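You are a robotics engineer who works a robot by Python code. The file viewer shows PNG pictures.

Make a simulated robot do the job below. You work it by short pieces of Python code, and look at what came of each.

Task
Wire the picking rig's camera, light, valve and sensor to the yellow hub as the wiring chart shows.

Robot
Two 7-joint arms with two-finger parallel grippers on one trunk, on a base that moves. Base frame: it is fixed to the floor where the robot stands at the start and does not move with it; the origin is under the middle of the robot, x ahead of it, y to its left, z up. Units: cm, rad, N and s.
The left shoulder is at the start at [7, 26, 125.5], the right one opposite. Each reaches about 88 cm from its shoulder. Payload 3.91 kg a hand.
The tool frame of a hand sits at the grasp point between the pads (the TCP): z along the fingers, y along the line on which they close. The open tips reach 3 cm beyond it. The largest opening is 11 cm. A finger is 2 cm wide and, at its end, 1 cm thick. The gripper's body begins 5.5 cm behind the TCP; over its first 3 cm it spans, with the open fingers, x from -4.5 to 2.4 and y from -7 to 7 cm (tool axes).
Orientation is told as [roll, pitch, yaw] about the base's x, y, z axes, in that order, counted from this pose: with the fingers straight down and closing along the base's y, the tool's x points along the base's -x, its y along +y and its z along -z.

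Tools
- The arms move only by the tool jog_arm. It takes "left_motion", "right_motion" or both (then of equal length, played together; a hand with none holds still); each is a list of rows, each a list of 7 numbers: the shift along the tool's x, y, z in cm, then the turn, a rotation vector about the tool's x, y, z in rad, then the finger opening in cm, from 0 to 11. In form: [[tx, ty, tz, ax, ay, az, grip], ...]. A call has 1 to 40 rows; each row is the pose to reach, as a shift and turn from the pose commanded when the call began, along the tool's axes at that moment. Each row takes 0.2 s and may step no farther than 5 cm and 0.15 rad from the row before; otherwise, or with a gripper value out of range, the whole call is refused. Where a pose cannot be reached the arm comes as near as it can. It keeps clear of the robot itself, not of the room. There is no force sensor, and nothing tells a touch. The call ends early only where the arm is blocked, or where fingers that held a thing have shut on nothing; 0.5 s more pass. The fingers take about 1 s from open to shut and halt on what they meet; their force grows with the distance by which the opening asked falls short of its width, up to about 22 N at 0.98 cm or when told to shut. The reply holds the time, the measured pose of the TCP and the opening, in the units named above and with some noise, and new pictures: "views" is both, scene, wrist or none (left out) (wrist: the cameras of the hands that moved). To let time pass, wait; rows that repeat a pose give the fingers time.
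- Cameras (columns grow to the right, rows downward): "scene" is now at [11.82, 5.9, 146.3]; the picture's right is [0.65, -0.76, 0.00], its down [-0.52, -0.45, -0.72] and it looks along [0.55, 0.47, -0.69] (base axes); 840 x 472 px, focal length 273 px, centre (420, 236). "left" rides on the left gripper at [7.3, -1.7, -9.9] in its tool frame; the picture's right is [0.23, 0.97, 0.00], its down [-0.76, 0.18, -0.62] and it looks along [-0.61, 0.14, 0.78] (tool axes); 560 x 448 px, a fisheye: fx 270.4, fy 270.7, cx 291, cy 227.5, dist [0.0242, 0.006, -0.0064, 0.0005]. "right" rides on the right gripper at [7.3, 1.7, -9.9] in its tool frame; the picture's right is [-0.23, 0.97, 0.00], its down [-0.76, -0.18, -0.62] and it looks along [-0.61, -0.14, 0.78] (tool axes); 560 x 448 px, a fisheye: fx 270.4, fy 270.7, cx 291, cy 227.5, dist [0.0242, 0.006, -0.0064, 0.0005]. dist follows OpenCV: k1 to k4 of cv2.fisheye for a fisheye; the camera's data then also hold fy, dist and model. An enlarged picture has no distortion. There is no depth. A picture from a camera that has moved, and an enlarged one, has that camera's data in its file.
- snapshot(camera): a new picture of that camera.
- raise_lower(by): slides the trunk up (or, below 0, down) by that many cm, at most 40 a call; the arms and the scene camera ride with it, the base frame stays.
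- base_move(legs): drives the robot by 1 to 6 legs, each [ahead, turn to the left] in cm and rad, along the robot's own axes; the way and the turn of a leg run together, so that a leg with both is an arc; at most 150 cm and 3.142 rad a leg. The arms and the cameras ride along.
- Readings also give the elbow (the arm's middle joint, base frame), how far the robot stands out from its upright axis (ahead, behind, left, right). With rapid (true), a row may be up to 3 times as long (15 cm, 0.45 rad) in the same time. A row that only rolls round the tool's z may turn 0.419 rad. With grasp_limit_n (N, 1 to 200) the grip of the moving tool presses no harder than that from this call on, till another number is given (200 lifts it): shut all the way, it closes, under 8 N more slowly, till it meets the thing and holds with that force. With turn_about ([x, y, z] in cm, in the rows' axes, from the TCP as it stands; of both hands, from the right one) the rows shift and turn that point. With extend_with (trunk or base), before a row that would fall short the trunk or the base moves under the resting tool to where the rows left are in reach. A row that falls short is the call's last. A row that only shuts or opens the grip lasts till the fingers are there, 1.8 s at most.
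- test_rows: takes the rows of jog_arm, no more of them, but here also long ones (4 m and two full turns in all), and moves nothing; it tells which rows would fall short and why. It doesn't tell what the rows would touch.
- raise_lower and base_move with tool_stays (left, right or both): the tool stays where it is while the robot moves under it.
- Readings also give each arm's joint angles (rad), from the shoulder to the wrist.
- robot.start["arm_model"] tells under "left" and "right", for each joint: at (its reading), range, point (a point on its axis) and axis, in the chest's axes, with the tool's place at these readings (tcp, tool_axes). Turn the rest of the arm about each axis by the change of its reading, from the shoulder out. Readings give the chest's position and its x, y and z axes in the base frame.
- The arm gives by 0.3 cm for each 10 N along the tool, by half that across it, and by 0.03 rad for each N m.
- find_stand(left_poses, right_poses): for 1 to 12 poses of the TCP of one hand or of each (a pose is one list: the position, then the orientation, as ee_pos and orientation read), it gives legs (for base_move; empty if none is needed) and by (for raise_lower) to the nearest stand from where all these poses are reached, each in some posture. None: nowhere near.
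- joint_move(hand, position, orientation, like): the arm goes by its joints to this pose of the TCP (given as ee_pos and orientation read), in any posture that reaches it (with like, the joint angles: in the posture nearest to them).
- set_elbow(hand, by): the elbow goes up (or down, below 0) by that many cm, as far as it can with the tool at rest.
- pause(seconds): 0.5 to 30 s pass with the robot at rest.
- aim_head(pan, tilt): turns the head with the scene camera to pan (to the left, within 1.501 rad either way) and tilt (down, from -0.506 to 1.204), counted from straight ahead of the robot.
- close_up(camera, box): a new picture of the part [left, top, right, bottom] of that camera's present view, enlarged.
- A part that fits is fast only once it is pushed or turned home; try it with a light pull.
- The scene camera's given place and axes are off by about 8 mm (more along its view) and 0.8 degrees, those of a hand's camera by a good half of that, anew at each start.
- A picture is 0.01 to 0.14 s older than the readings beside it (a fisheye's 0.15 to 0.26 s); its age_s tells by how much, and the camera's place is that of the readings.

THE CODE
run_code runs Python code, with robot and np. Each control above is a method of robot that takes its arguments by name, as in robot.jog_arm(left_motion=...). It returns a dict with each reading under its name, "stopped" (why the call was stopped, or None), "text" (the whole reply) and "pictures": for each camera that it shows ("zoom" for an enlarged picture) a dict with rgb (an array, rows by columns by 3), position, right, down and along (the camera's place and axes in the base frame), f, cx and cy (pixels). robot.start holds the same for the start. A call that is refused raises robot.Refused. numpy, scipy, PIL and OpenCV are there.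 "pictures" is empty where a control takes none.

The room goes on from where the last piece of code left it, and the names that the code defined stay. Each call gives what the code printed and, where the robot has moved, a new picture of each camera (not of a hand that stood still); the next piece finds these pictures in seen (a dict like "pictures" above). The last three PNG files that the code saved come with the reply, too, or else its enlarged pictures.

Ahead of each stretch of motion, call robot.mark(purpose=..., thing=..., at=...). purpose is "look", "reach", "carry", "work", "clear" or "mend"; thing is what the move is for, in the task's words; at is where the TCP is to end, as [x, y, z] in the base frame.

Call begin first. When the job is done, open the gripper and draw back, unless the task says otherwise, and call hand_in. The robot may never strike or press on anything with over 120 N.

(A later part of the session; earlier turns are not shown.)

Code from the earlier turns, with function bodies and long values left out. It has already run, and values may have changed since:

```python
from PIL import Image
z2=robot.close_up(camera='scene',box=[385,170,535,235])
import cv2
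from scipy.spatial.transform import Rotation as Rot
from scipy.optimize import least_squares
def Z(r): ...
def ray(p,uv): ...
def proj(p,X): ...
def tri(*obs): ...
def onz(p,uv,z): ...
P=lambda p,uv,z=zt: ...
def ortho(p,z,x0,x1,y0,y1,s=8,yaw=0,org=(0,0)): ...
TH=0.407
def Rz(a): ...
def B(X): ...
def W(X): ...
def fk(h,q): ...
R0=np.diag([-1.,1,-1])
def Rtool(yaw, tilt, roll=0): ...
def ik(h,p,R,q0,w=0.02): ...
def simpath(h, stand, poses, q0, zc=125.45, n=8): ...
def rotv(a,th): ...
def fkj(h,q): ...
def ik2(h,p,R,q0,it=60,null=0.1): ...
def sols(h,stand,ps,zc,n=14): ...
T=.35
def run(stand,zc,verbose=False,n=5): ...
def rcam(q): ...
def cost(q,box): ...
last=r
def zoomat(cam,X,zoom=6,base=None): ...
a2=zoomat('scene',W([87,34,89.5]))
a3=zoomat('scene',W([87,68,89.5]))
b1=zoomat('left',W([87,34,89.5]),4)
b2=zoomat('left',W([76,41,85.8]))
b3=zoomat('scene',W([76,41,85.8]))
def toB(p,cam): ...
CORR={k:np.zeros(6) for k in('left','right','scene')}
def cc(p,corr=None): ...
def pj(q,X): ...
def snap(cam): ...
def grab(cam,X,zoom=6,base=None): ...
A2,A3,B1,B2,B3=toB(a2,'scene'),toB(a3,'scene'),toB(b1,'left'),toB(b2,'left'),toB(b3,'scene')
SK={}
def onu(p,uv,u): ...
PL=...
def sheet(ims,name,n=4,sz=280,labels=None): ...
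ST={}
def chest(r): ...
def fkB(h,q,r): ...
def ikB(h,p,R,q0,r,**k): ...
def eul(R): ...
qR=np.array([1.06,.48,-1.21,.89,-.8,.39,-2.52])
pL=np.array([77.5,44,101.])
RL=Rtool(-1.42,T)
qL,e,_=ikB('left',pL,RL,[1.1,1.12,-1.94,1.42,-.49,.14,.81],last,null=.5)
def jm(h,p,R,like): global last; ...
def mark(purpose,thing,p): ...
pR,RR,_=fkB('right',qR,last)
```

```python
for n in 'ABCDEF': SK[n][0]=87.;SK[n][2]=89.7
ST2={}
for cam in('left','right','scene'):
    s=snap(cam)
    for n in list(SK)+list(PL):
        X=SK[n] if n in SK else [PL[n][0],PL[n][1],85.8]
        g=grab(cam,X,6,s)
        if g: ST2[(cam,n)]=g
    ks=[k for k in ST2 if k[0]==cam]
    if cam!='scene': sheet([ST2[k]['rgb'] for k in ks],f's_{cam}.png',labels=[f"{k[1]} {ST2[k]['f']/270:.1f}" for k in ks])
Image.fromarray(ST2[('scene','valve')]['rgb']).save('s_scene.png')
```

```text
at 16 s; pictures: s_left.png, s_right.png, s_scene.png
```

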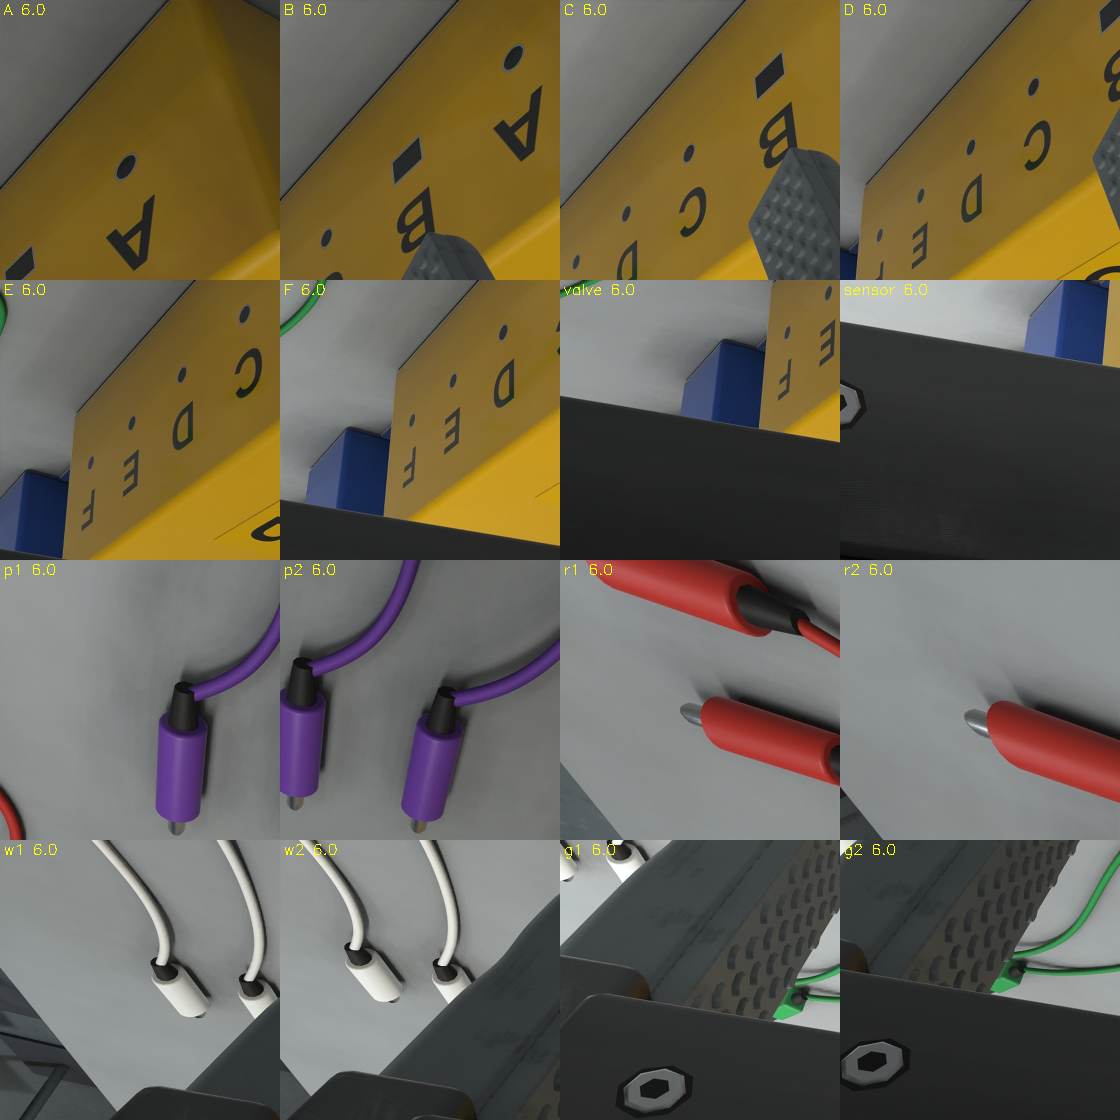

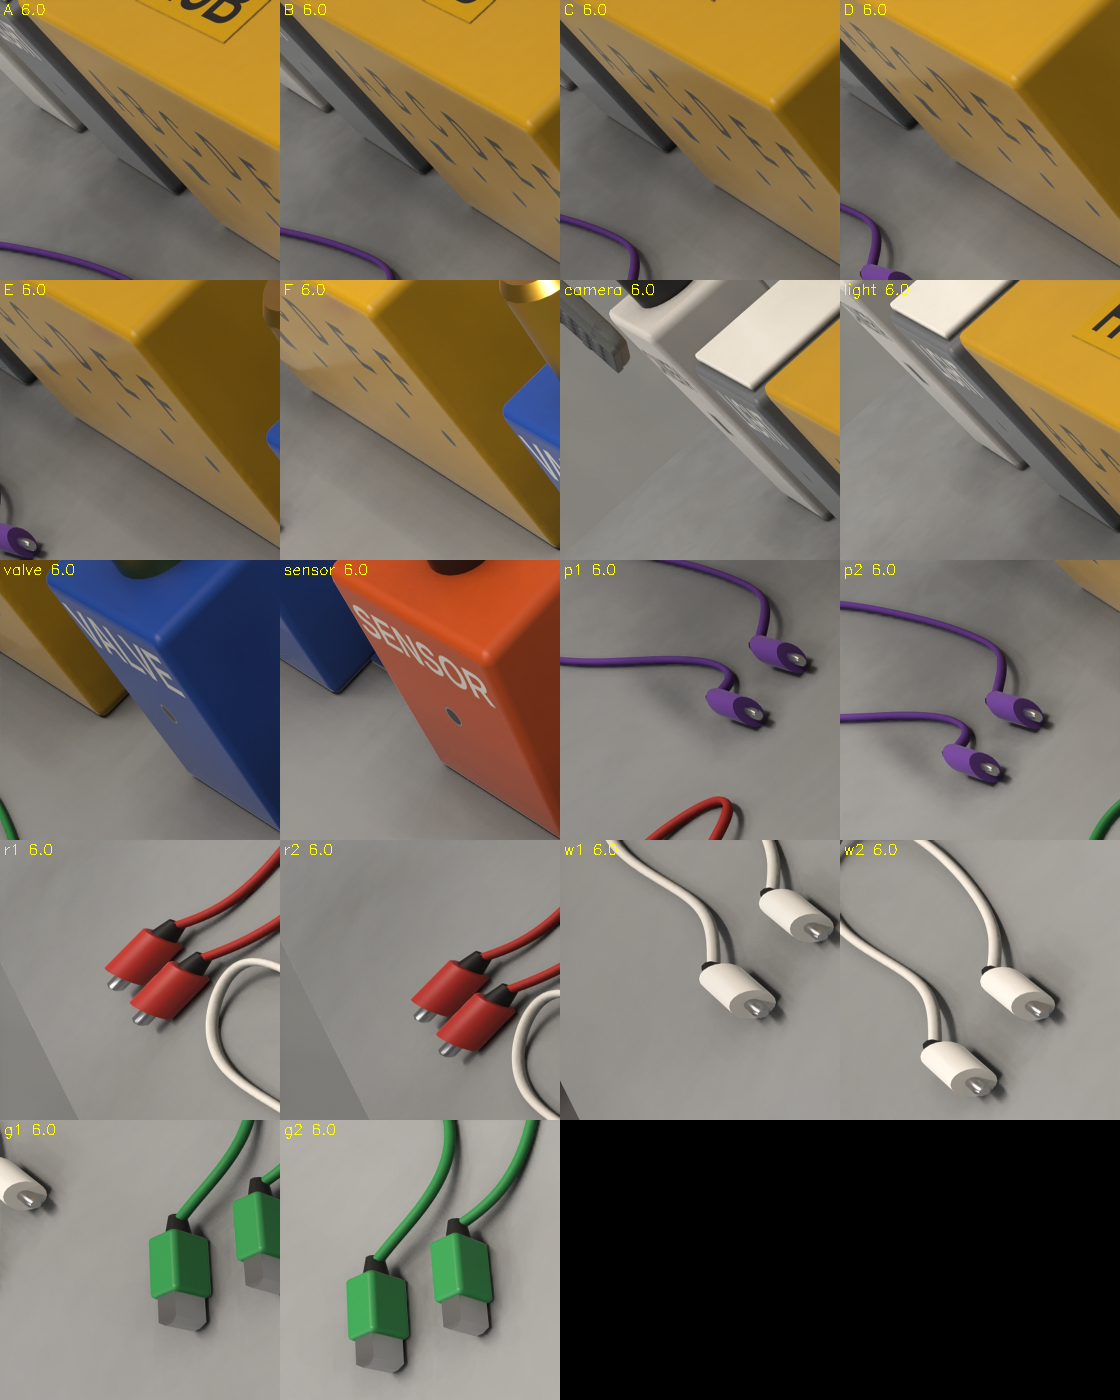

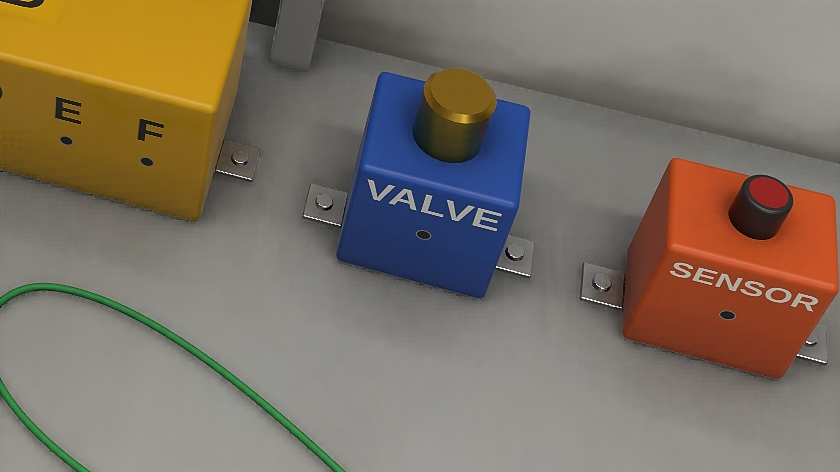

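```python
from scipy import ndimage as ndi
def blob(p,uv,w=30):
    im=cv2.GaussianBlur(p['rgb'].astype('f4'),(0,0),.8);u,v=int(round(uv[0])),int(round(uv[1]))
    x0,y0=max(0,u-w),max(0,v-w);sub=im[y0:v+w+1,x0:u+w+1]
    bg=np.median(sub.reshape(-1,3),0);d=np.linalg.norm(sub-bg,axis=2)
    loc=d[max(0,v-y0-5):v-y0+6,max(0,u-x0-5):u-x0+6]
    m=ndi.binary_fill_holes(d>.5*np.percentile(loc,85));L,n=ndi.label(m)
    if n==0: return None
    cs=np.array(ndi.center_of_mass(m,L,range(1,n+1)))[:,::-1]+[x0,y0];ar=ndi.sum(m,L,range(1,n+1))
    k=np.argmin(np.linalg.norm(cs-uv,axis=1)+1e3*(ar<15));return cs[k]+.5
SO=[]
def adds(p,n,uv,w=30):
    c=blob(p,np.array(uv,float),w);SO.append((p,n,c))
    if np.linalg.norm(c-uv)>4: print('moved',p['cam'],n,uv,c)
for n,uv in dict(A=(125,161),B=(129,159),C=(134,157),D=(137,155),E=(143,156),F=(146,155),camera=(89,180),light=(98,174),sensor=(134,151)).items(): adds(ST[('left',n)],n,np.array(uv)*2)
for n,uv in dict(A=(114,150),B=(113,151),C=(112,152),D=(111,154),E=(112,154),F=(113,155),light=(116,160),valve=(116,158),sensor=(122,152)).items(): adds(ST[('right',n)],n,np.array(uv)*2,36 if n=='B' else 26)
for n,uv in dict(A=(126,166),B=(127,160),C=(129,153),D=(131,147),E=(132,143),F=(132,139)).items(): adds(ST2[('left',n)],n,np.array(uv)*2,55 if n in'AB' else 28)
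for n,uv in dict(F=(173,157),valve=(169,154),sensor=(174,156)).items(): adds(ST2[('right',n)],n,np.array(uv)*2)
for n,uv in zip('ABCDEF',[(232,188),(306,208),(381,228),(458,248),(537,269),(617,290)]): adds(A2,n,uv,16)
adds(A3,'camera',(318,211),18);adds(A3,'light',(538,269),14);adds(ST2[('scene','valve')],'valve',(423,235),14);adds(ST2[('scene','valve')],'sensor',(727,315),14)
def cmask(rgb,col):
    im=cv2.GaussianBlur(rgb.astype('f4'),(0,0),.7);r,g,b=im[...,0],im[...,1],im[...,2];s=r+g+b+15
    if col=='p': return (b-g)/s>.10
    if col=='r': return ((r-np.maximum(g,b))/s>.2)
    if col=='g': return (g-np.maximum(r,b))/s>.08
    if col=='w':
        y=im.mean(2);bg=np.median(y);return y>bg+.45*(np.percentile(y,99.5)-bg)
DIRS=np.array([[np.cos(a),np.sin(a)] for a in np.arange(36)*np.pi/18])
def bodyhull(p,col,X):
    q=cc(p);uv=pj(q,X)[0];sc=q['f']/((np.array(X)-q['position'])@q['along'])
    m=cmask(p['rgb'],col);L,n=ndi.label(m);core=ndi.distance_transform_edt(m)>.33*sc
    ys,xs=np.nonzero(core)
    if len(xs)==0: return None
    k=np.argmin(np.hypot(xs-uv[0],ys-uv[1]));ys,xs=np.nonzero(L==L[ys[k],xs[k]])
    return cv2.convexHull(np.c_[xs,ys].astype('i4'))[:,0]+.5
ang=np.arange(48)*np.pi/24
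def bodypts(col,dim):
    L,a,b=dim
    if col=='g':
        e=.07;return np.array([[sx*(L/2-e*(k!=0)),sy*(a/2-e*(k!=1)),sz*(b/2-e*(k!=2))] for sx in(-1,1) for sy in(-1,1) for sz in(-1,1) for k in range(3)])
    return np.vstack([np.c_[np.full(48,s*L/2),a/2*np.cos(ang),a/2*np.sin(ang)] for s in(-1,1)])
PO=[]
for D_,ks in((ST,[('left','p1'),('left','p2'),('left','g1'),('left','g2'),('right','p1'),('right','p2'),('right','r1'),('right','r2'),('right','g1'),('right','g2'),('right','w1'),('right','w2'),('scene','p1'),('scene','p2'),('scene','g1'),('scene','g2'),('scene','r1'),('scene','w1'),('scene','w2')]),(ST2,[('left','p1'),('left','p2'),('right','g1'),('right','g2')])):
    for k in ks:
        hl=bodyhull(D_[k],k[1][0],[PL[k[1]][0]+.7,PL[k[1]][1]-.8,85.8]);PO.append((D_[k],k[1],(hl@DIRS.T).max(0)+.3))
DIM={c:np.array([3.,1.5,1.4]) for c in 'prwg'};ZT=85.
def BA(verbose=True):
    global ZT
    sk=list(SK);pl=list(PL);cams=['left','right','scene']
    x0=np.r_[np.concatenate([CORR[c] for c in cams]),np.concatenate([SK[n] for n in sk]),np.concatenate([PL[n] for n in pl]),np.concatenate([DIM[c] for c in 'prwg']),ZT]
    def unp(x):
        i=18;co={c:x[6*k:6*k+6] for k,c in enumerate(cams)}
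        s={n:x[i+3*k:i+3*k+3] for k,n in enumerate(sk)};i+=3*len(sk)
        p={n:x[i+3*k:i+3*k+3] for k,n in enumerate(pl)};i+=3*len(pl)
        d={n:x[i+3*k:i+3*k+3] for k,n in enumerate('prwg')};return co,s,p,d,x[-1]
    def f(x,rep=False):
        co,s,pp,d,zt=unp(x);out=[]
        for p,n,uv in SO:
            e=pj(cc(p,co),s[n])[0]-uv;out.append(e)
            if rep: print(p['cam'][0],n,e.round(1),end='; ')
        for p,n,h in PO:
            c=n[0];z=zt+(d[c][2] if c=='g' else d[c][1])/2
            X=bodypts(c,d[c])@rotv([0,0,1],pp[n][2]).T+[pp[n][0],pp[n][1],z]
            e=(pj(cc(p,co),X)@DIRS.T).max(0)-h;out.append(e*.2)
            if rep: print(p['cam'][0],n,np.sqrt((e**2).mean()).round(1),end='; ')
        for c in cams: out.append(co[c]/np.array([.3,.3,.3,.006,.006,.006])/(2 if c=='scene' else 1))
        out.append([(d[c][2]-d[c][1]) for c in'prw'])
        return np.concatenate(out)
    r=least_squares(f,x0,loss='soft_l1',f_scale=1.5,x_scale='jac',max_nfev=40)
    co,s,p,d,ZT=unp(r.x);CORR.update(co);SK.update(s);PL.update(p);DIM.update(d)
    if verbose:
        f(r.x,True);print();sd=np.sqrt(np.diag(np.linalg.inv(r.jac.T@r.jac)))
        for D_ in(CORR,SK,PL,DIM):
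            for k,v in D_.items(): print(k,v.round(4).tolist())
        print('ZT',ZT,sd[-1],'sd left',sd[:6])
BA()
```

```text
moved right F [346 314] [336.297 316.25 ]
l A [-0.  -0.3]; l B [ 0.2 -0.2]; l C [ 0.2 -0. ]; l D [ 0.3 -0. ]; l E [-0.  -0.3]; l F [-0.1 -0. ]; l camera [-0.1  0. ]; l light [-0.2  0.3]; l sensor [-0.1 -0.5]; r A [0.1 0.1]; r B [-0.2 -0. ]; r C [0.1 0.2]; r D [-0.2 -0.1]; r E [0.1 0.2]; r F [ 0.3 -0.2]; r light [-0.  -0.2]; r valve [-0.1 -0.3]; r sensor [-0.4 -0.5]; l A [0.1 0.1]; l B [0.1 0.1]; l C [-0.1 -0. ]; l D [0.  0.1]; l E [0.1 0. ]; l F [0.2 0.3]; r F [0.  0.3]; r valve [ 0. -0.]; r sensor [ 0.2 -0.4]; s A [0.2 0.3]; s B [-0.1 -0. ]; s C [0.1 0.1]; s D [0.  0.1]; s E [ 0.1 -0. ]; s F [ 0.1 -0.1]; s camera [-0.3 -0. ]; s light [-0.1  0.1]; s valve [ 0.1 -0.3]; s sensor [-0.2 -0. ]; l p1 0.7; l p2 0.7; l g1 1.8; l g2 1.7; r p1 0.7; r p2 0.7; r r1 0.8; r r2 0.8; r g1 0.9; r g2 0.7; r w1 3.4; r w2 3.1; s p1 0.6; s p2 0.7; s g1 0.9; s g2 0.8; s r1 0.7; s w1 2.6; s w2 2.4; l p1 1.0; l p2 0.9; r g1 2.5; r g2 2.5; 
left [0.0831, 0.0386, -1.0849, -0.0013, 0.0046, -0.0116]
right [0.1711, -0.157, -0.0296, -0.006, -0.0046, 0.0047]
scene [-0.0015, -0.3973, -1.0919, -0.0002, 0.0146, 0.004]
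A [87.6323, 44.2225, 89.5375]
B [87.6025, 39.7028, 89.5345]
C [87.5498, 35.165, 89.5384]
D [87.51, 30.64, 89.5452]
E [87.4713, 26.1167, 89.5493]
F [87.4328, 21.5994, 89.5662]
camera [87.8531, 74.1755, 89.6082]
light [87.771, 59.0947, 89.5136]
valve [87.3168, 6.774, 89.538]
sensor [87.19, -8.2896, 89.5148]
p1 [75.0015, 39.5213, -1.3548]
p2 [78.9809, 40.4363, -1.3504]
r1 [51.6381, 32.8584, -3.0938]
r2 [51.4297, 36.9314, -3.0928]
w1 [52.989, 10.505, -1.4241]
w2 [56.9743, 11.1799, -1.4275]
g1 [60.351, 0.022, -2.1047]
g2 [63.8331, -1.9909, -2.1009]
p [2.7836, 1.3726, 1.3726]
r [2.7631, 1.347, 1.347]
w [3.2609, 0.9894, 0.9894]
g [2.6871, 1.2183, 1.4723]
ZT 85.05453776506853 0.1309097051499636 sd left [0.107 0.157 0.118 0.002 0.002 0.002]
at 16 s; pictures: none, as the robot has not moved
```

```python
def rect(p,O,ex,ey,half,px=400,grid=.5):
    q=cc(p);t=(np.arange(px)+.5)/px*2*half-half;A_,B_=np.meshgrid(t,-t)
    X=np.array(O)+A_.reshape(-1,1)*np.array(ex)+B_.reshape(-1,1)*np.array(ey)
    uv=(pj(q,X)-.5).astype('f4').reshape(px,px,2)
    im=cv2.remap(np.ascontiguousarray(p['rgb']),uv[...,0],uv[...,1],cv2.INTER_CUBIC)
    if grid:
        for g in np.arange(-np.floor(half/grid),np.floor(half/grid)+1)*grid:
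            for g2 in np.arange(-np.floor(half/grid),np.floor(half/grid)+1)*grid:
                cv2.circle(im,(int((g+half)/2/half*px),int((g2+half)/2/half*px)),1,(255,0,0) if g==0 or g2==0 else(0,255,255),-1)
    return im
ims=[rect(ST2[('left','B')],SK['B'],[0,-1,0],[0,0,1],1),rect(A3,SK['camera'],[0,-1,0],[0,0,1],1),rect(ST2[('left','A')],SK['A'],[0,-1,0],[0,0,1],1)]
sheet(ims,'a.png',3,400)
def crop(p,X,cm):
    q=cc(p);u,v=pj(q,X)[0];w=int(cm*q['f']/((np.array(X)-q['position'])@q['along']))
    return cv2.resize(cv2.getRectSubPix(np.ascontiguousarray(p['rgb']),(2*w,2*w),(float(u),float(v))),(560,560),interpolation=cv2.INTER_CUBIC)
Xg=[PL['g1'][0]-.3,PL['g1'][1]-.5,85.8]
sheet([crop(ST[('left','g1')],Xg,3),crop(ST[('right','g1')],Xg,3),crop(ST2[('right','g1')],Xg,3),crop(ST[('scene','g1')],Xg,3)],'b.png',2,560)
```

```text
at 16 s; pictures: a.png, b.png
```

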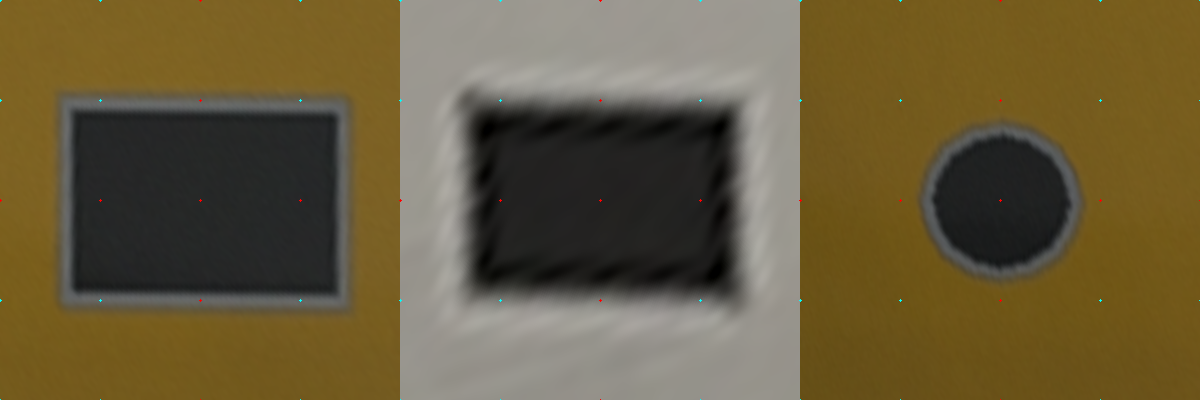

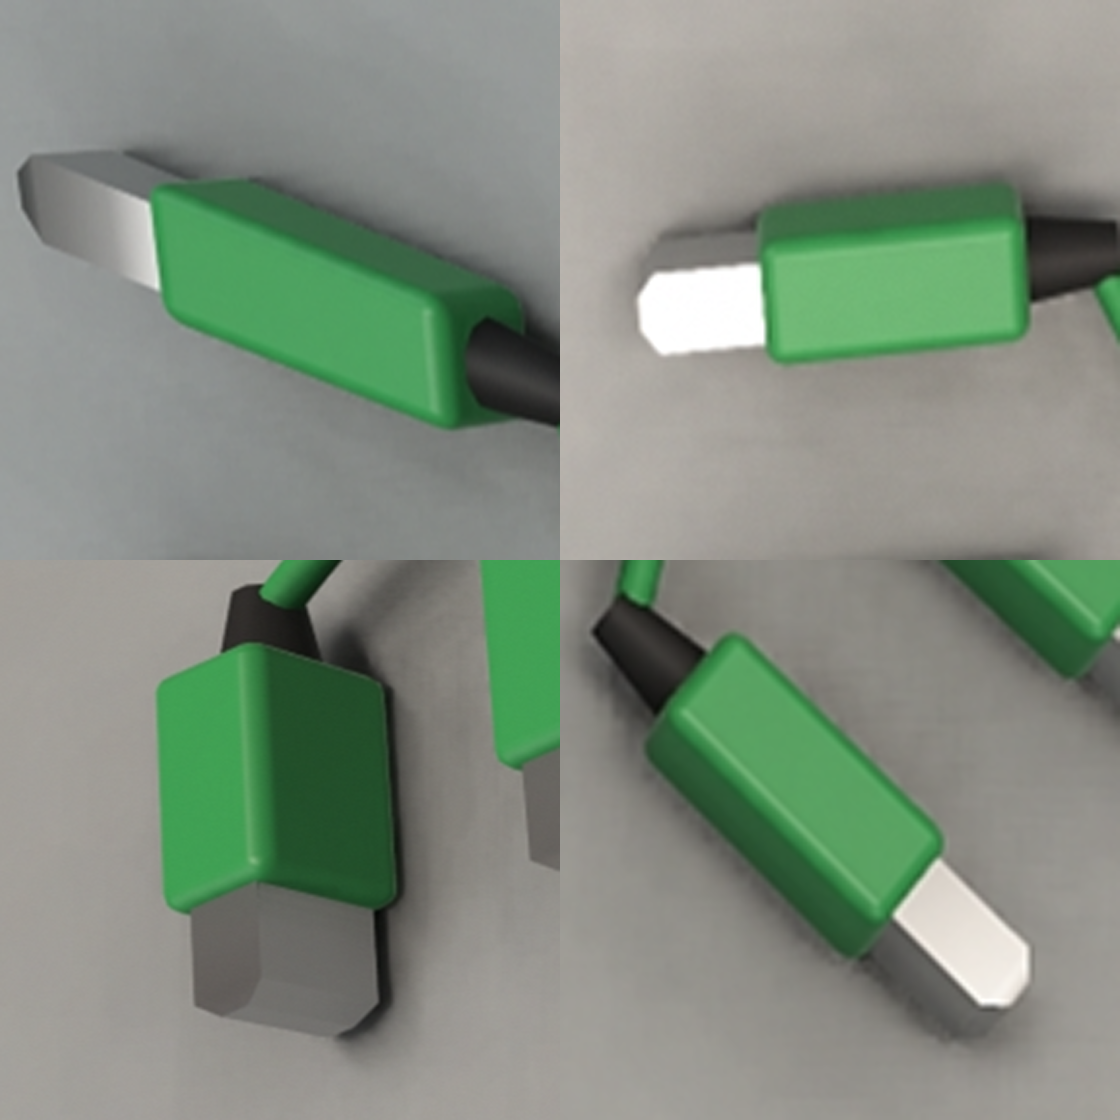

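```python
Rn={'left':np.array([[0.2280,0.9737,0],[-0.7614,0.1783,-0.6233],[-0.6069,0.1421,0.7820]]).T,'right':np.array([[-0.2280,0.9737,0],[-0.7614,-0.1783,-0.6233],[-0.6069,-0.1421,0.7820]]).T}
for h in Rn:
    U,_,Vt=np.linalg.svd(Rn[h]);Rn[h]=U@Vt
tn={'left':np.array([7.34,-1.71,-9.88]),'right':np.array([7.34,1.71,-9.88])}
def hand(p):
    h=p['cam'];R=p['R']@Rn[h].T;return p['position']-R@tn[h],R
s=snap('left');hp,hR=hand(s);print(hp,eul(hR),B(last['left_ee_pos']),fkB('left',last['left_joint angles'],last)[0])
ims=[]
for cam in('left','right'):
  s=snap(cam);hp,hR=hand(s)
  for sy in(-1,1):
    g=grab(cam,hp+hR@[0,5.8*sy,2.2],6,s);im=g['rgb'].copy()
    for a_,b_ in[((1,5.5,3),(-1,5.5,3)),((1,5.5,3),(1,5.5,0)),((-1,5.5,3),(-1,5.5,0)),((1,5.5,3),(1,6.5,3))]:
        uv=pj(cc(g),[hp+hR@(np.array(x)*[1,sy,1]) for x in(a_,b_)]).astype(int);cv2.line(im,tuple(map(int,uv[0])),tuple(map(int,uv[1])),(255,0,0),1)
    ims.append(im);ST2[(cam,'f%d'%sy)]=g
sheet(ims,'a.png',2,560)
a_=PL['g1'][2];dx=np.array([np.cos(a_),np.sin(a_),0]);dy=np.array([-dx[1],dx[0],0])
sheet([rect(ST2[('right','g1')],np.r_[PL['g1'][:2],85.8]+dx*1.4,dy,[0,0,1],1.5),rect(ST[('right','g1')],np.r_[PL['g1'][:2],86.4]+dx*1.4,dy,-dx,1.5)],'b.png',2,400)
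```

```text
[ 77.438  44.195 100.907] [-0.002 -0.354 -1.419] [ 77.397  44.094 101.02 ] [ 77.529  43.875 101.041]
at 16 s; pictures: a.png, b.png
```

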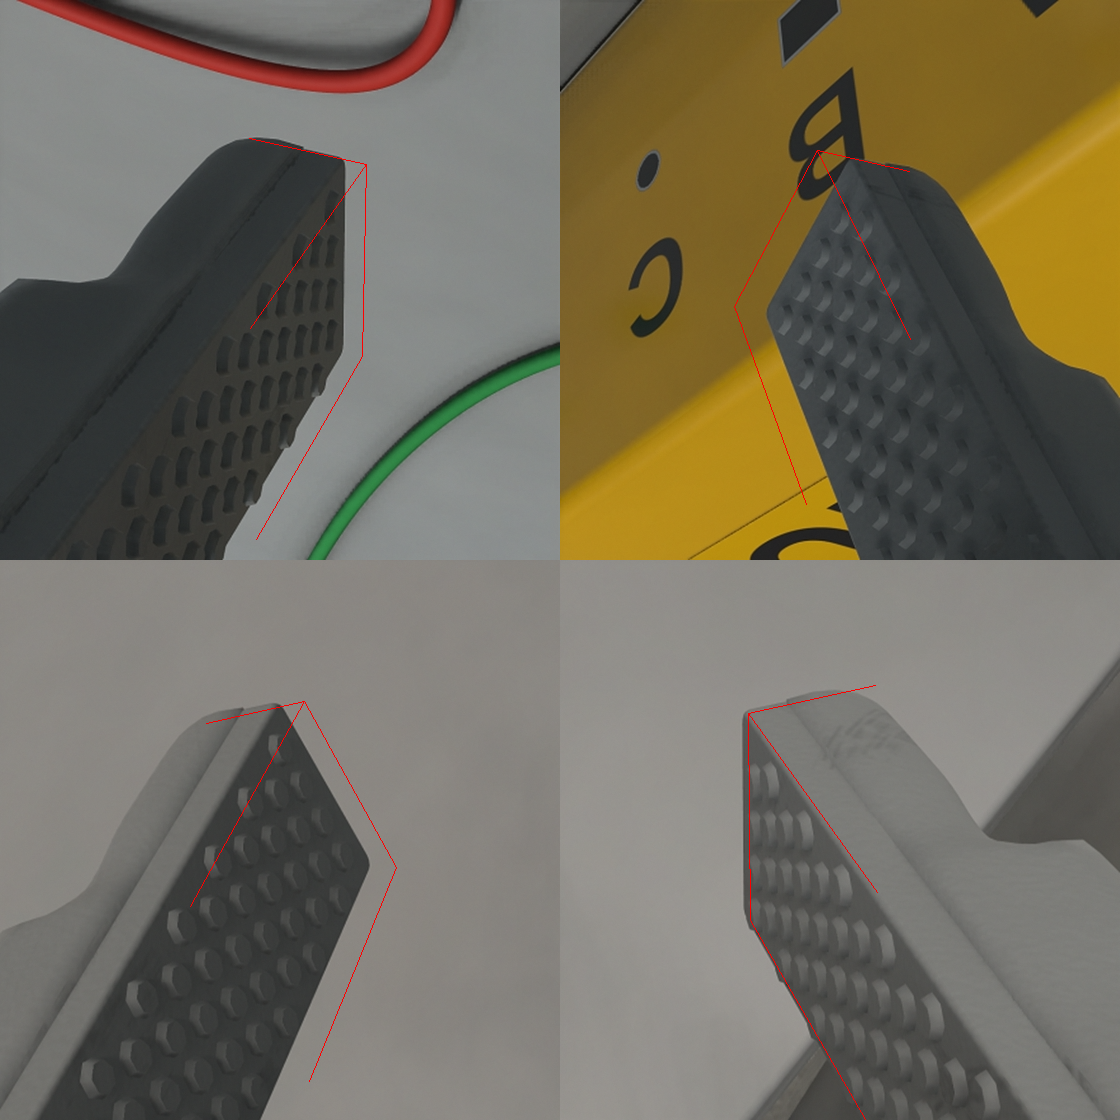

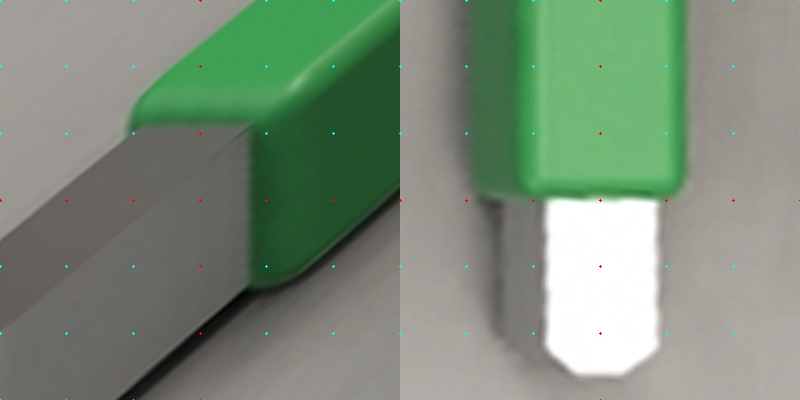

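```python
FO=[(ST2[('left','f-1')],(1,-1),(345,159)),(ST2[('left','f-1')],(-1,-1),(344,352)),(ST2[('left','f1')],(1,1),(291,158)),(ST2[('left','f1')],(-1,1),(206,314)),
    (ST2[('right','f-1')],(1,-1),(279,142)),(ST2[('right','f-1')],(-1,-1),(371,304)),(ST2[('right','f1')],(1,1),(184,149)),(ST2[('right','f1')],(-1,1),(185,358))]
FG=np.array([1,-1,5.6,3.])
def BA(verbose=True):
    global ZT,FG
    sk=list(SK);pl=list(PL);cams=['left','right','scene']
    x0=np.r_[np.concatenate([CORR[c] for c in cams]),np.concatenate([SK[n] for n in sk]),np.concatenate([PL[n] for n in pl]),np.concatenate([DIM[c] for c in 'prwg']),FG,ZT]
    def unp(x):
        i=18;co={c:x[6*k:6*k+6] for k,c in enumerate(cams)}
        s={n:x[i+3*k:i+3*k+3] for k,n in enumerate(sk)};i+=3*len(sk)
        p={n:x[i+3*k:i+3*k+3] for k,n in enumerate(pl)};i+=3*len(pl)
        d={n:x[i+3*k:i+3*k+3] for k,n in enumerate('prwg')};return co,s,p,d,x[-5:-1],x[-1]
    def f(x,rep=False):
        co,s,pp,d,fg,zt=unp(x);out=[]
        for p,n,uv in SO:
            q=cc(p,co);e=pj(q,s[n])[0]-uv;sg=np.hypot(.5,.012*q['f']/((s[n]-q['position'])@q['along']));out.append(e/sg)
            if rep and abs(e).max()>.8: print(p['cam'][0],n,e.round(1),end='; ')
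        for p,n,h in PO:
            c=n[0];z=zt+(d[c][2] if c=='g' else d[c][1])/2
            if c=='w': z=zt+.8
            X=bodypts(c,d[c])@rotv([0,0,1],pp[n][2]).T+[pp[n][0],pp[n][1],z]
            e=(pj(cc(p,co),X)@DIRS.T).max(0)-h;out.append(e*dict(w=.02,g=.08).get(c,.2))
            if rep==2: print(p['cam'][0],n,np.sqrt((e**2).mean()).round(1),end='; ')
        for p,(sx,sy),uv in FO:
            hp,hR=hand(p);e=pj(cc(p,co),hp+hR@[fg[0 if sx>0 else 1],sy*fg[2],fg[3]])[0]-uv;out.append(e/4)
            if rep==2: print('F',e.round(1),end='; ')
        for c in cams: out.append(co[c]/np.array([.3,.3,.6,.006,.006,.006])/(2 if c=='scene' else 1))
        out.append([(d[c][2]-d[c][1]) for c in'prw']);out.append((fg-[1,-1,5.6,3])/[.06,.06,.08,.06])
        return np.concatenate(out)
    r=least_squares(f,x0,loss='soft_l1',f_scale=2,x_scale='jac',max_nfev=30)
    co,s,p,d,FG,ZT=unp(r.x);CORR.update(co);SK.update(s);PL.update(p);DIM.update(d)
    f(r.x,2 if verbose else 1);print();sd=np.sqrt(np.diag(np.linalg.pinv(r.jac.T@r.jac)))
    for D_ in((CORR,SK,PL,DIM) if verbose else (CORR,SK)):
        for k,v in D_.items(): print(k,v.round(4 if D_ is CORR else 3).tolist())
    print('ZT',ZT,sd[-1],'sd left',sd[:6],'FG',FG)
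BA()
```

```text
l F [0.3 1. ]; r F [-0.   0.8]; l p1 0.8; l p2 0.7; l g1 1.9; l g2 1.9; r p1 0.9; r p2 0.8; r r1 0.8; r r2 0.8; r g1 1.1; r g2 0.9; r w1 3.4; r w2 3.1; s p1 0.7; s p2 0.8; s g1 1.0; s g2 0.9; s r1 0.9; s w1 2.6; s w2 2.4; l p1 1.2; l p2 1.0; r g1 2.9; r g2 3.1; F [ 4.5 -0.1]; F [2.4 0.1]; F [-12.3  -1.9]; F [-12.6  -2.3]; F [-5.   1.1]; F [-2.6  3.7]; F [6.2 0.6]; F [ 6.1 -1.3]; 
left [0.036, 0.0091, -0.9589, -0.0003, 0.0057, -0.013]
right [0.3379, -0.1785, -0.0076, -0.0065, -0.006, 0.0025]
scene [0.0764, -0.5808, -0.9328, -0.0031, 0.0134, 0.0029]
A [87.562, 44.197, 89.495]
B [87.542, 39.69, 89.487]
C [87.499, 35.165, 89.485]
D [87.472, 30.65, 89.487]
E [87.445, 26.135, 89.484]
F [87.417, 21.626, 89.508]
camera [87.792, 74.186, 89.447]
light [87.73, 59.094, 89.368]
valve [87.356, 6.81, 89.458]
sensor [87.276, -8.269, 89.408]
p1 [74.975, 39.489, -1.353]
p2 [78.941, 40.408, -1.349]
r1 [51.642, 32.835, -3.093]
r2 [51.429, 36.901, -3.092]
w1 [52.967, 10.489, -1.424]
w2 [56.93, 11.167, -1.427]
g1 [60.388, -0.005, -2.096]
g2 [63.874, -2.014, -2.093]
p [2.775, 1.369, 1.369]
r [2.76, 1.346, 1.346]
w [3.263, 0.964, 0.964]
g [2.691, 1.253, 1.415]
ZT 85.02420962607464 0.05818182018413167 sd left [0.039 0.053 0.081 0.001 0.001 0.001] FG [ 1.02  -0.967  5.635  3.001]
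at 16 s; pictures: none, as the robot has not moved
```

```python
for k in CORR: CORR[k]=np.r_[CORR[k][:6],0.]
def cc(p,corr=None):
    x=(corr or CORR)[p['cam']];R=p['R']@Rot.from_rotvec(x[3:6]).as_matrix()
    q=dict(p);q.update(position=p['position']+p['R']@x[:3],right=R[:,0],down=R[:,1],along=R[:,2],R=R,f=p['f']*(1+x[6]));return q
def BA(verbose=True):
    global ZT,FG
    sk=list(SK);pl=list(PL);cams=['left','right','scene']
    x0=np.r_[np.concatenate([CORR[c] for c in cams]),np.concatenate([SK[n] for n in sk]),np.concatenate([PL[n] for n in pl]),np.concatenate([DIM[c] for c in 'prwg']),FG,ZT]
    def unp(x):
        i=21;co={c:x[7*k:7*k+7] for k,c in enumerate(cams)}
        s={n:x[i+3*k:i+3*k+3] for k,n in enumerate(sk)};i+=3*len(sk)
        p={n:x[i+3*k:i+3*k+3] for k,n in enumerate(pl)};i+=3*len(pl)
        d={n:x[i+3*k:i+3*k+3] for k,n in enumerate('prwg')};return co,s,p,d,x[-5:-1],x[-1]
    def f(x,rep=False):
        co,s,pp,d,fg,zt=unp(x);out=[]
        for p,n,uv in SO:
            q=cc(p,co);e=pj(q,s[n])[0]-uv;sg=np.hypot(.5,.012*q['f']/((s[n]-q['position'])@q['along']));out.append(e/sg)
            if rep and abs(e).max()>.8: print(p['cam'][0],n,e.round(1),end='; ')
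        for p,n,h in PO:
            c=n[0];z=zt+(d[c][2] if c=='g' else d[c][1])/2
            if c=='w': z=zt+.8
            X=bodypts(c,d[c])@rotv([0,0,1],pp[n][2]).T+[pp[n][0],pp[n][1],z]
            e=(pj(cc(p,co),X)@DIRS.T).max(0)-h;out.append(e*dict(w=.02,g=.08).get(c,.2))
            if rep==2: print(p['cam'][0],n,np.sqrt((e**2).mean()).round(1),end='; ')
        for p,(sx,sy),uv in FO:
            hp,hR=hand(p);e=pj(cc(p,co),hp+hR@[fg[0 if sx>0 else 1],sy*fg[2],fg[3]])[0]-uv;out.append(e/4)
            if rep==2: print('F',e.round(1),end='; ')
        for c in cams: out.append(co[c]/np.array([.3,.3,.6,.006,.006,.006,.01])/(2 if c=='scene' else 1))
        out.append([(d[c][2]-d[c][1]) for c in'prw']);out.append((fg-[1,-1,5.6,3])/[.06,.06,.08,.06])
        return np.concatenate(out)
    r=least_squares(f,x0,loss='soft_l1',f_scale=2,x_scale='jac',max_nfev=30)
    co,s,p,d,FG,ZT=unp(r.x);CORR.update(co);SK.update(s);PL.update(p);DIM.update(d)
    f(r.x,2 if verbose else 1);print();sd=np.sqrt(np.diag(np.linalg.pinv(r.jac.T@r.jac)))
    for D_ in((CORR,SK,PL,DIM) if verbose else (CORR,SK)):
        for k,v in D_.items(): print(k,v.round(4 if D_ is CORR else 3).tolist())
    print('ZT',ZT,sd[-1],'sd left',sd[:7],'FG',FG)
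BA()
```

```text
r sensor [-0.8 -0.1]; l p1 0.8; l p2 0.6; l g1 1.8; l g2 1.7; r p1 0.8; r p2 0.7; r r1 0.9; r r2 0.8; r g1 2.2; r g2 1.9; r w1 3.4; r w2 3.1; s p1 0.7; s p2 0.8; s g1 1.2; s g2 1.1; s r1 1.5; s w1 2.6; s w2 2.4; l p1 1.1; l p2 0.9; r g1 3.1; r g2 3.3; F [ 3.2 -1.8]; F [ 0.9 -0.2]; F [-4.5  0.1]; F [-6.   0.3]; F [-1.6 -0.2]; F [-0.6  1.8]; F [3.7 2.6]; F [ 3.9 -1.1]; 
left [-0.0022, -0.0162, -0.9362, 0.0001, 0.0064, -0.014, -0.0001]
right [0.3012, -0.1588, -0.3198, -0.0056, -0.0042, 0.0016, 0.0096]
scene [0.2473, -0.7573, -0.7321, -0.0056, 0.0116, 0.003, -0.0017]
A [87.531, 44.192, 89.446]
B [87.519, 39.681, 89.432]
C [87.482, 35.151, 89.427]
D [87.46, 30.633, 89.428]
E [87.438, 26.116, 89.425]
F [87.413, 21.605, 89.44]
camera [87.688, 74.143, 89.458]
light [87.607, 59.039, 89.438]
valve [87.346, 6.803, 89.43]
sensor [87.279, -8.245, 89.4]
p1 [74.943, 39.473, -1.352]
p2 [78.909, 40.394, -1.348]
r1 [51.628, 32.841, -3.095]
r2 [51.397, 36.924, -3.095]
w1 [53.013, 10.458, -1.421]
w2 [56.974, 11.138, -1.425]
g1 [60.416, -0.048, -2.097]
g2 [63.899, -2.048, -2.094]
p [2.782, 1.366, 1.366]
r [2.766, 1.354, 1.354]
w [3.266, 0.964, 0.964]
g [2.686, 1.252, 1.423]
ZT 84.98812575746427 0.05969162628113927 sd left [0.034 0.055 0.094 0.001 0.001 0.001 0.002] FG [ 1.044 -0.952  5.671  3.008]
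at 16 s; pictures: none, as the robot has not moved
```

```python
from scipy.interpolate import PchipInterpolator
T=.30
GRIP=[11.]
def now():
    p,R=hand(snap('left'));e=eul(R);return p,R,np.r_[p,e[2],-e[1],e[0]]
def mkrows(wps,grip=None,vmax=3.6,wmax=.135,nmin=2,gspan=(0,.7),off=None):
    # wps: (u,v,z,yaw,tilt[,roll]) of the TCP; a smooth path from the measured pose
    p0,Rc,x0=now();Wp=[np.r_[w,np.zeros(6-len(w))] for w in wps]
    x0[3]+=2*np.pi*np.round((Wp[0][3]-x0[3])/2/np.pi)
    Wp=np.array([x0]+Wp);d=np.diff(Wp,axis=0)
    seg=np.maximum(np.maximum(np.linalg.norm(d[:,:3],axis=1)/vmax,np.linalg.norm(d[:,3:],axis=1)/wmax),1e-3)
    t=np.r_[0,np.cumsum(seg)];sp=PchipInterpolator(t,Wp);g1=GRIP[0] if grip is None else grip
    tt=np.linspace(0,t[-1],600);dd=np.diff(sp(tt),axis=0)
    al=np.r_[0,np.cumsum(np.maximum(np.linalg.norm(dd[:,:3],axis=1)/vmax,np.linalg.norm(dd[:,3:],axis=1)/wmax)+1e-9)]
    n=max(nmin,int(np.ceil(al[-1])))
    while True:
        k=np.arange(n);v=np.minimum(1,np.minimum(k+1,n-k)/3.)
        if v.sum()>=al[-1]: break
        n+=1
    s=np.cumsum(v)/v.sum();rows=[]
    for i,x in enumerate(sp(np.interp(s*al[-1],al,tt))):
        gs=np.clip(((i+1)/n-gspan[0])/(gspan[1]-gspan[0]),0,1)
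        rows.append([float(a) for a in np.r_[Rc.T@(x[:3]-p0),Rot.from_matrix(Rc.T@Rtool(x[3],x[4],x[5])).as_rotvec(),GRIP[0]+(g1-GRIP[0])*gs]])
    return rows,Wp[-1]
def go(wps,grip=None,test=True,limit=None,**k):
    global last
    rows,tg=mkrows(wps,grip,**k)
    if test:
        tr=robot.test_rows(left_motion=rows)
        if 'every row is in reach' not in tr['text']: raise RuntimeError(tr['text'])
    kw={} if limit is None else dict(grasp_limit_n=limit)
    r=robot.jog_arm(left_motion=rows,**kw);last=r;GRIP[0]=rows[-1][6]
    x=now()[2];e=x-tg;e[3]=(e[3]+np.pi)%(2*np.pi)-np.pi
    print(len(rows),'rows; stop:',r['stopped'],'at',x.round(3),'err',e.round(3),'w',r['left_gripper_width'],'q',np.round(r['left_joint angles'],2),'el',B(r['left_elbow']).round(0),'t',r['time_s'])
    if r['stopped']: print(r['text'])
    return r
def setgrip(g,limit=None):
    global last
    kw={} if limit is None else dict(grasp_limit_n=limit)
    r=robot.jog_arm(left_motion=[[0,0,0,0,0,0,g]],**kw);GRIP[0]=g;last=r;print('grip',r['left_gripper_width'],r['stopped'],now()[2].round(3));return r
def fw(a): return np.array([np.cos(a),np.sin(a),0])
def gpose(pl,fwd=1.0,clr=.15):
    return np.r_[np.r_[pl[0],pl[1],ZT+clr+FG[3]*np.cos(T)+FG[0]*np.sin(T)]-fw(pl[2])*fwd,pl[2],T]
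UP=np.array([0,0,1,0,0.])
G=gpose(PL['p2']);print(G)
mark('reach','purple lead, first plug',G[:3])
go([G+2.5*UP],grip=3.2)
s=snap('left');gp=grab('left',[PL['p2'][0],PL['p2'][1],85.7],4,s)
```

```text
[78.688 41.37  88.32  -1.348  0.3  ]
5 rows; stop: None at [78.819 41.19  90.75  -1.353  0.294  0.002] err [ 0.131 -0.18  -0.071 -0.005 -0.006  0.002] w 3.22 q [ 1.03  1.23 -1.68  1.59 -0.72  0.    0.9 ] el [ 62.  61. 130.] t 17.9
at 18 s; pictures: scene, left, 157_zoom.png
```

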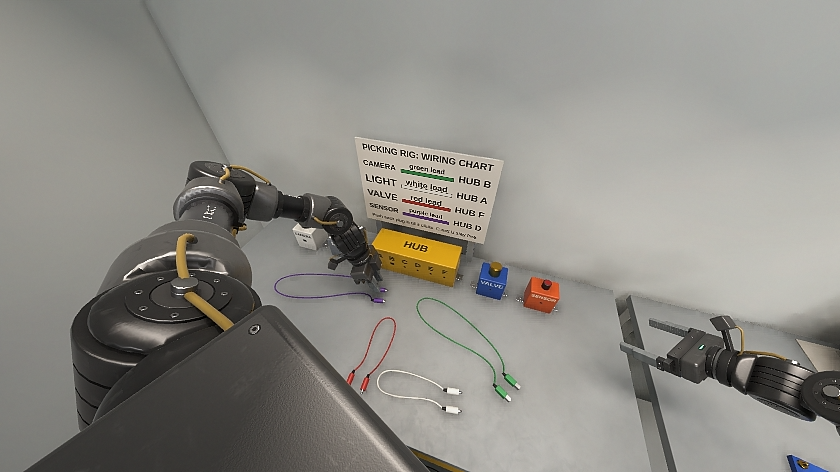

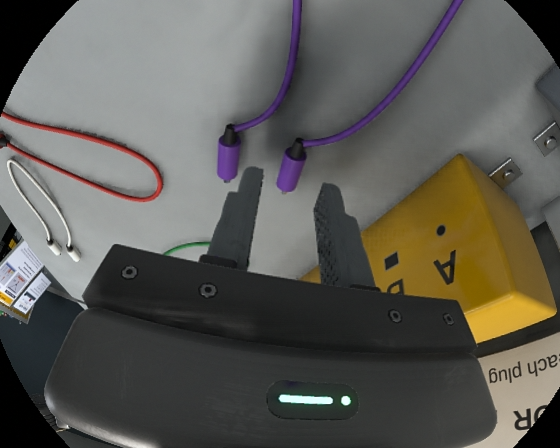

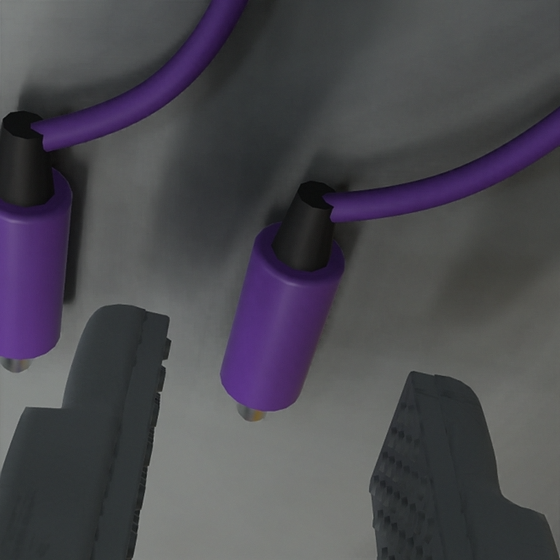

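```python
def ring(x,r): return np.c_[np.full(48,x),r*np.cos(ang),r*np.sin(ang)]
def rbox(x0,x1,a,b,e):
    sp=np.array([[i,j,k] for i in(0,1,2) for j in(0,1,2) for k in(0,1,2) if i+j+k>0],float);sp=np.unique((sp/np.linalg.norm(sp,axis=1)[:,None]).round(5),axis=0)
    return np.vstack([(np.array([(x1-x0)/2-e,a/2-e,b/2-e])+e*sp)*[i,j,k]+[(x0+x1)/2,0,0] for i in(-1,1) for j in(-1,1) for k in(-1,1)])
GD={'p':np.array([2.8,1.4,1.4,1.0,.46,.29,.95]),'r':np.array([2.8,1.4,1.4,1.0,.46,.29,.95]),'w':np.array([2.8,1.6,1.6,1.0,.52,.35,.95]),'g':np.array([2.8,1.3,1.5,1.0,.46,.29,1.35])}
def parts(c,d=None):
    L,a,b,bl,r0,r1,pl=GD[c] if d is None else d
    boot=np.vstack([ring(-L/2,r0),ring(-L/2-bl,r1)])
    if c=='g':
        body=rbox(-L/2,L/2,a,b,.14)
        pin=np.array([[x,i*(.41-k),j*(.61-k)] for x,k in((L/2,0),(L/2+pl-.24,0),(L/2+pl,.24)) for i in(-1,1) for j in(-1,1)])
    else:
        body=np.vstack([ring(-L/2,a/2-.08),ring(-L/2+.1,a/2),ring(L/2,a/2)])
        pin=np.vstack([ring(L/2,.275),ring(L/2+pl-.2,.275),ring(L/2+pl,.12)])
    return [boot,body,pin]
def occluded(o,X,w):
    hp,hR=HAND[0];a=(o-hp)@hR;b=(X-hp)@hR;out=np.zeros(len(X),bool);m=.07
    bx=[([-4.6,-7,-14],[2.5,7,-5.4])]
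    for s_ in(-1,1):
        y=sorted([s_*(w/2+.03),s_*(w/2+1.3)]);bx.append(([-1-m,y[0],-6],[1.05+m,y[1],3+m]))
        y=sorted([s_*(w/2+.03),s_*(w/2+2.)]);bx.append(([-1.1-m,y[0],-6],[1.15+m,y[1],.9]))
    for lo_,hi_ in bx:
        d=b-a;d[abs(d)<1e-9]=1e-9;t1=(np.array(lo_)-a)/d;t2=(np.array(hi_)-a)/d
        tn_=np.minimum(t1,t2).max(1);tf=np.maximum(t1,t2).min(1);out|=(tn_<tf)&(tn_<1.)&(tf>0)
    return out
def poseR(x): return Rot.from_euler('xyz',[x[5],-x[4],x[3]]).as_matrix()   # x: u,v,z,yaw,pitch up,roll
def contour(q,c,x,d,w,step):
    R=poseR(x);Ps=parts(c,d);behind=((q['position']-x[:3])@R[:,0]);L=d[0];H=[];out=[]
    for M in Ps:
        uv=pj(q,M@R.T+x[:3]);idx=cv2.convexHull(uv.astype('f4'),returnPoints=False)[:,0];H.append((M[idx],uv[idx]))
    for k,(M,uv) in enumerate(H):
        M2=np.vstack([M,M[:1]]);u2=np.vstack([uv,uv[:1]]);sl=np.linalg.norm(np.diff(u2,axis=0),axis=1);cs=np.r_[0,np.cumsum(sl)];cen=uv.mean(0)
        occ={0:[1] if behind>-L/2 else [],1:([0] if behind<-L/2 else [])+([2] if behind>L/2 else []),2:[1] if behind<L/2 else []}[k]
        for t in np.arange(step/2,cs[-1],step):
            i=np.searchsorted(cs,t)-1;f_=(t-cs[i])/sl[i];m=M2[i]*(1-f_)+M2[i+1]*f_;u=pj(q,m@R.T+x[:3])[0]
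            e=(u2[i+1]-u2[i])/sl[i];n=np.array([e[1],-e[0]]);n*=np.sign(n@(u-cen))
            if any(cv2.pointPolygonTest(H[j][1].astype('f4'),(float(u[0]),float(u[1])),True)>-step*.7 for j in occ): continue
            if 8<u[0]<q['rgb'].shape[1]-8 and 8<u[1]<q['rgb'].shape[0]-8: out.append(np.r_[m,u,n,k])
    out=np.array(out).reshape(-1,8)
    if w is not None and len(out): out=out[~occluded(q['position'],out[:,:3]@R.T+x[:3],w)]
    return out
HAND=[None]
def fit(pics,c,x0,sd,w=None,rng_=(.3,.2,.12,.07,.05),d=None,name='fit.png'):
    HAND[0]=hand(snap('left'));x0=np.r_[x0,np.zeros(6-len(x0))].astype(float);x=x0.copy();d=GD[c] if d is None else d
    qs=[cc(p) for p in pics];ims=[np.sqrt(cv2.GaussianBlur(p['rgb'].astype('f4'),(0,0),1.0)) for p in pics]
    ims=[np.dstack([i.mean(2),1.5*(i[...,0]-i[...,1]),1.5*(i[...,2]-i[...,1])]) for i in ims]
    for rg in rng_:
        ob=[]
        for q,im in zip(qs,ims):
            sc=q['f']/((x[:3]-q['position'])@q['along']);C=contour(q,c,x,d,w,max(3,.08*sc))
            if len(C)==0: ob.append((q,C,np.zeros((0,2)),1));continue
            n=max(3,int(rg*sc));ts=np.arange(-n-1,n+1.1,.5)
            Pq=(C[:,None,3:5]+ts[None,:,None]*C[:,None,5:7]-.5).astype('f4');pr=cv2.remap(im,Pq[...,0],Pq[...,1],cv2.INTER_LINEAR,borderMode=cv2.BORDER_REPLICATE)
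            g=np.linalg.norm(pr[:,4:]-pr[:,:-4],axis=2);t_=ts[2:-2];g=g*np.exp(-.5*(t_/n)**2)
            k=g.argmax(1);ok=g.max(1)>.18;ob.append((q,C[ok],(C[:,3:5]+t_[k][:,None]*C[:,5:7])[ok],np.hypot(.8,.012*sc)))
        def f(y): return np.concatenate([((pj(q,C[:,:3]@poseR(y).T+y[:3])-E)*C[:,5:7]).sum(1)/sg for q,C,E,sg in ob])
        for it in range(4):
            wt=1/np.sqrt(1+(f(x)/(1+rg*15))**2)**(1 if it else 0)
            r=least_squares(lambda y:np.r_[f(y)*wt*.3,(y-x0)/sd],x);x=r.x
    tiles=[]
    for q,C,E,sg in ob:
        im=q['rgb'].copy()
        for u in contour(q,c,x,d,w,5)[:,3:5]: cv2.circle(im,(int(u[0]),int(u[1])),1 if q['cam']=='left' else 0,(0,255,255),-1)
        if q['cam']!='left':
            pp=dict(pics[len(tiles)]);pp['rgb']=im;im=crop(pp,x[:3],5)
        tiles.append(im)
    if name: sheet(tiles,name,min(2,len(tiles)),560)
    e=f(x);print('fit',x.round(3),'sd',np.sqrt(np.diag(np.linalg.inv(r.jac.T@r.jac))).round(3),'n',len(e),'med',np.median(abs(e)).round(2));return x
def seesock(n,s=None,cam='left'):
    g=grab(cam,SK[n],6,s);q=cc(g);uv=pj(q,SK[n])[0];sc=q['f']/((SK[n]-q['position'])@q['along'])
    c_=blob(g,uv,int(sc*(1.2 if n in('B','camera') else .75)));print(n,'seen-pred px',(c_-uv).round(1),'px/cm',round(sc));return (g,n,c_)
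for n in('p1','p2'):
    X=[PL[n][0],PL[n][1],ZT+.7];g=grab('left',X,5,s)
    xx=fit([g],'p',X+[PL[n][2]],np.array([1,1,1,.3,.01,1e-3]),3.2,name=f'fit{n}.png');print(PL[n])
oa,ob_=seesock('A',s),seesock('B',s)
```

```text
fit [75.076 39.164 85.757 -1.345  0.003  0.   ] sd [0.007 0.068 0.075 0.005 0.009 0.001] n 125 med 0.38
[74.943 39.473 -1.352]
fit [79.068 40.068 85.737 -1.346  0.007 -0.   ] sd [0.024 0.061 0.07  0.005 0.008 0.001] n 138 med 0.39
[78.909 40.394 -1.348]
A seen-pred px [-15.3  35.6] px/cm 110
B seen-pred px [-7.9 27.7] px/cm 90
at 18 s; pictures: fitp1.png, fitp2.png
```

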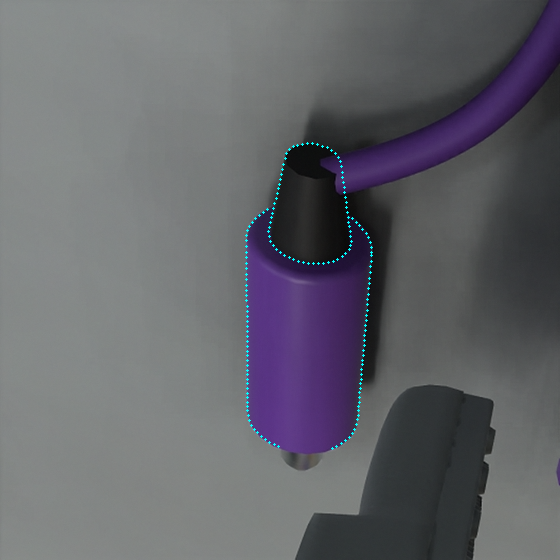

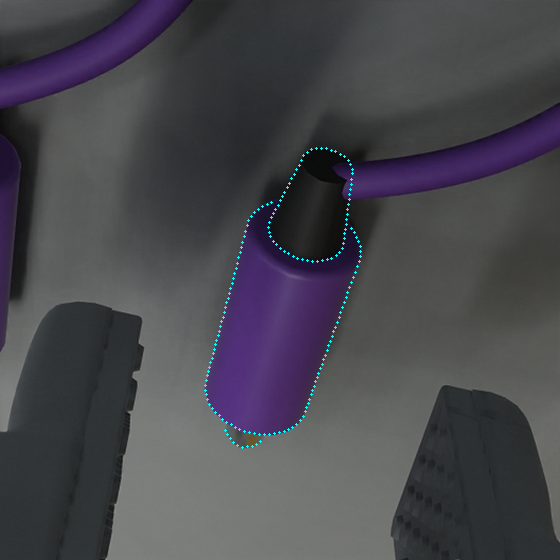

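```python
def probe():
    s=snap('left');hp,hR=hand(s);print('cam->hand',hp,eul(hR).round(4),'read',B(last['left_ee_pos']),np.array(last['left_orientation'])-[0,0,TH],'fk',fkB('left',last['left_joint angles'],last)[0],last['chest position'],s['age_s'])
    print('right',snap('right')['position'],'scene',snap('scene')['position'])
    return seesock('A',s),seesock('B',s),seesock('sensor',None,'right'),seesock('sensor',None,'scene')
probe()
last=robot.pause(seconds=.5)
o_=probe()
print(ST2[('right','sensor')]['position'],ST2[('scene','sensor')]['position'],A2['position'])
```

```text
cam->hand [78.819 41.19  90.75 ] [ 0.003 -0.294 -1.353] read [78.807 41.199 90.79 ] [ 0.001 -0.296 -1.35 ] fk [78.802 41.086 90.911] [14.09, 19.15, 138.51] 0.23
right [ 75.925 -33.666 111.51 ] scene [ 33.579  13.076 159.26 ]
A seen-pred px [-15.4  35.6] px/cm 110
B seen-pred px [-7.9 27.7] px/cm 90
sensor seen-pred px [-0.9 -0.7] px/cm 54
sensor seen-pred px [0.1 0.2] px/cm 20
cam->hand [78.821 41.175 90.75 ] [ 0.002 -0.294 -1.353] read [78.812 41.186 90.79 ] [ 0.001 -0.296 -1.35 ] fk [78.885 41.052 90.978] [14.09, 19.15, 138.51] 0.242
right [ 75.925 -33.666 111.51 ] scene [ 33.588  13.072 159.26 ]
A seen-pred px [-13.8  23. ] px/cm 110
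B seen-pred px [-7.6 17.3] px/cm 90
sensor seen-pred px [-0.7 -0.8] px/cm 54
sensor seen-pred px [0.3 0.2] px/cm 20
[ 75.925 -33.666 111.51 ] [ 33.588  13.072 159.26 ] [ 33.556  13.173 159.29 ]
at 18 s; pictures: scene, 179_zoom.png, 181_zoom.png, 183_zoom.png
```

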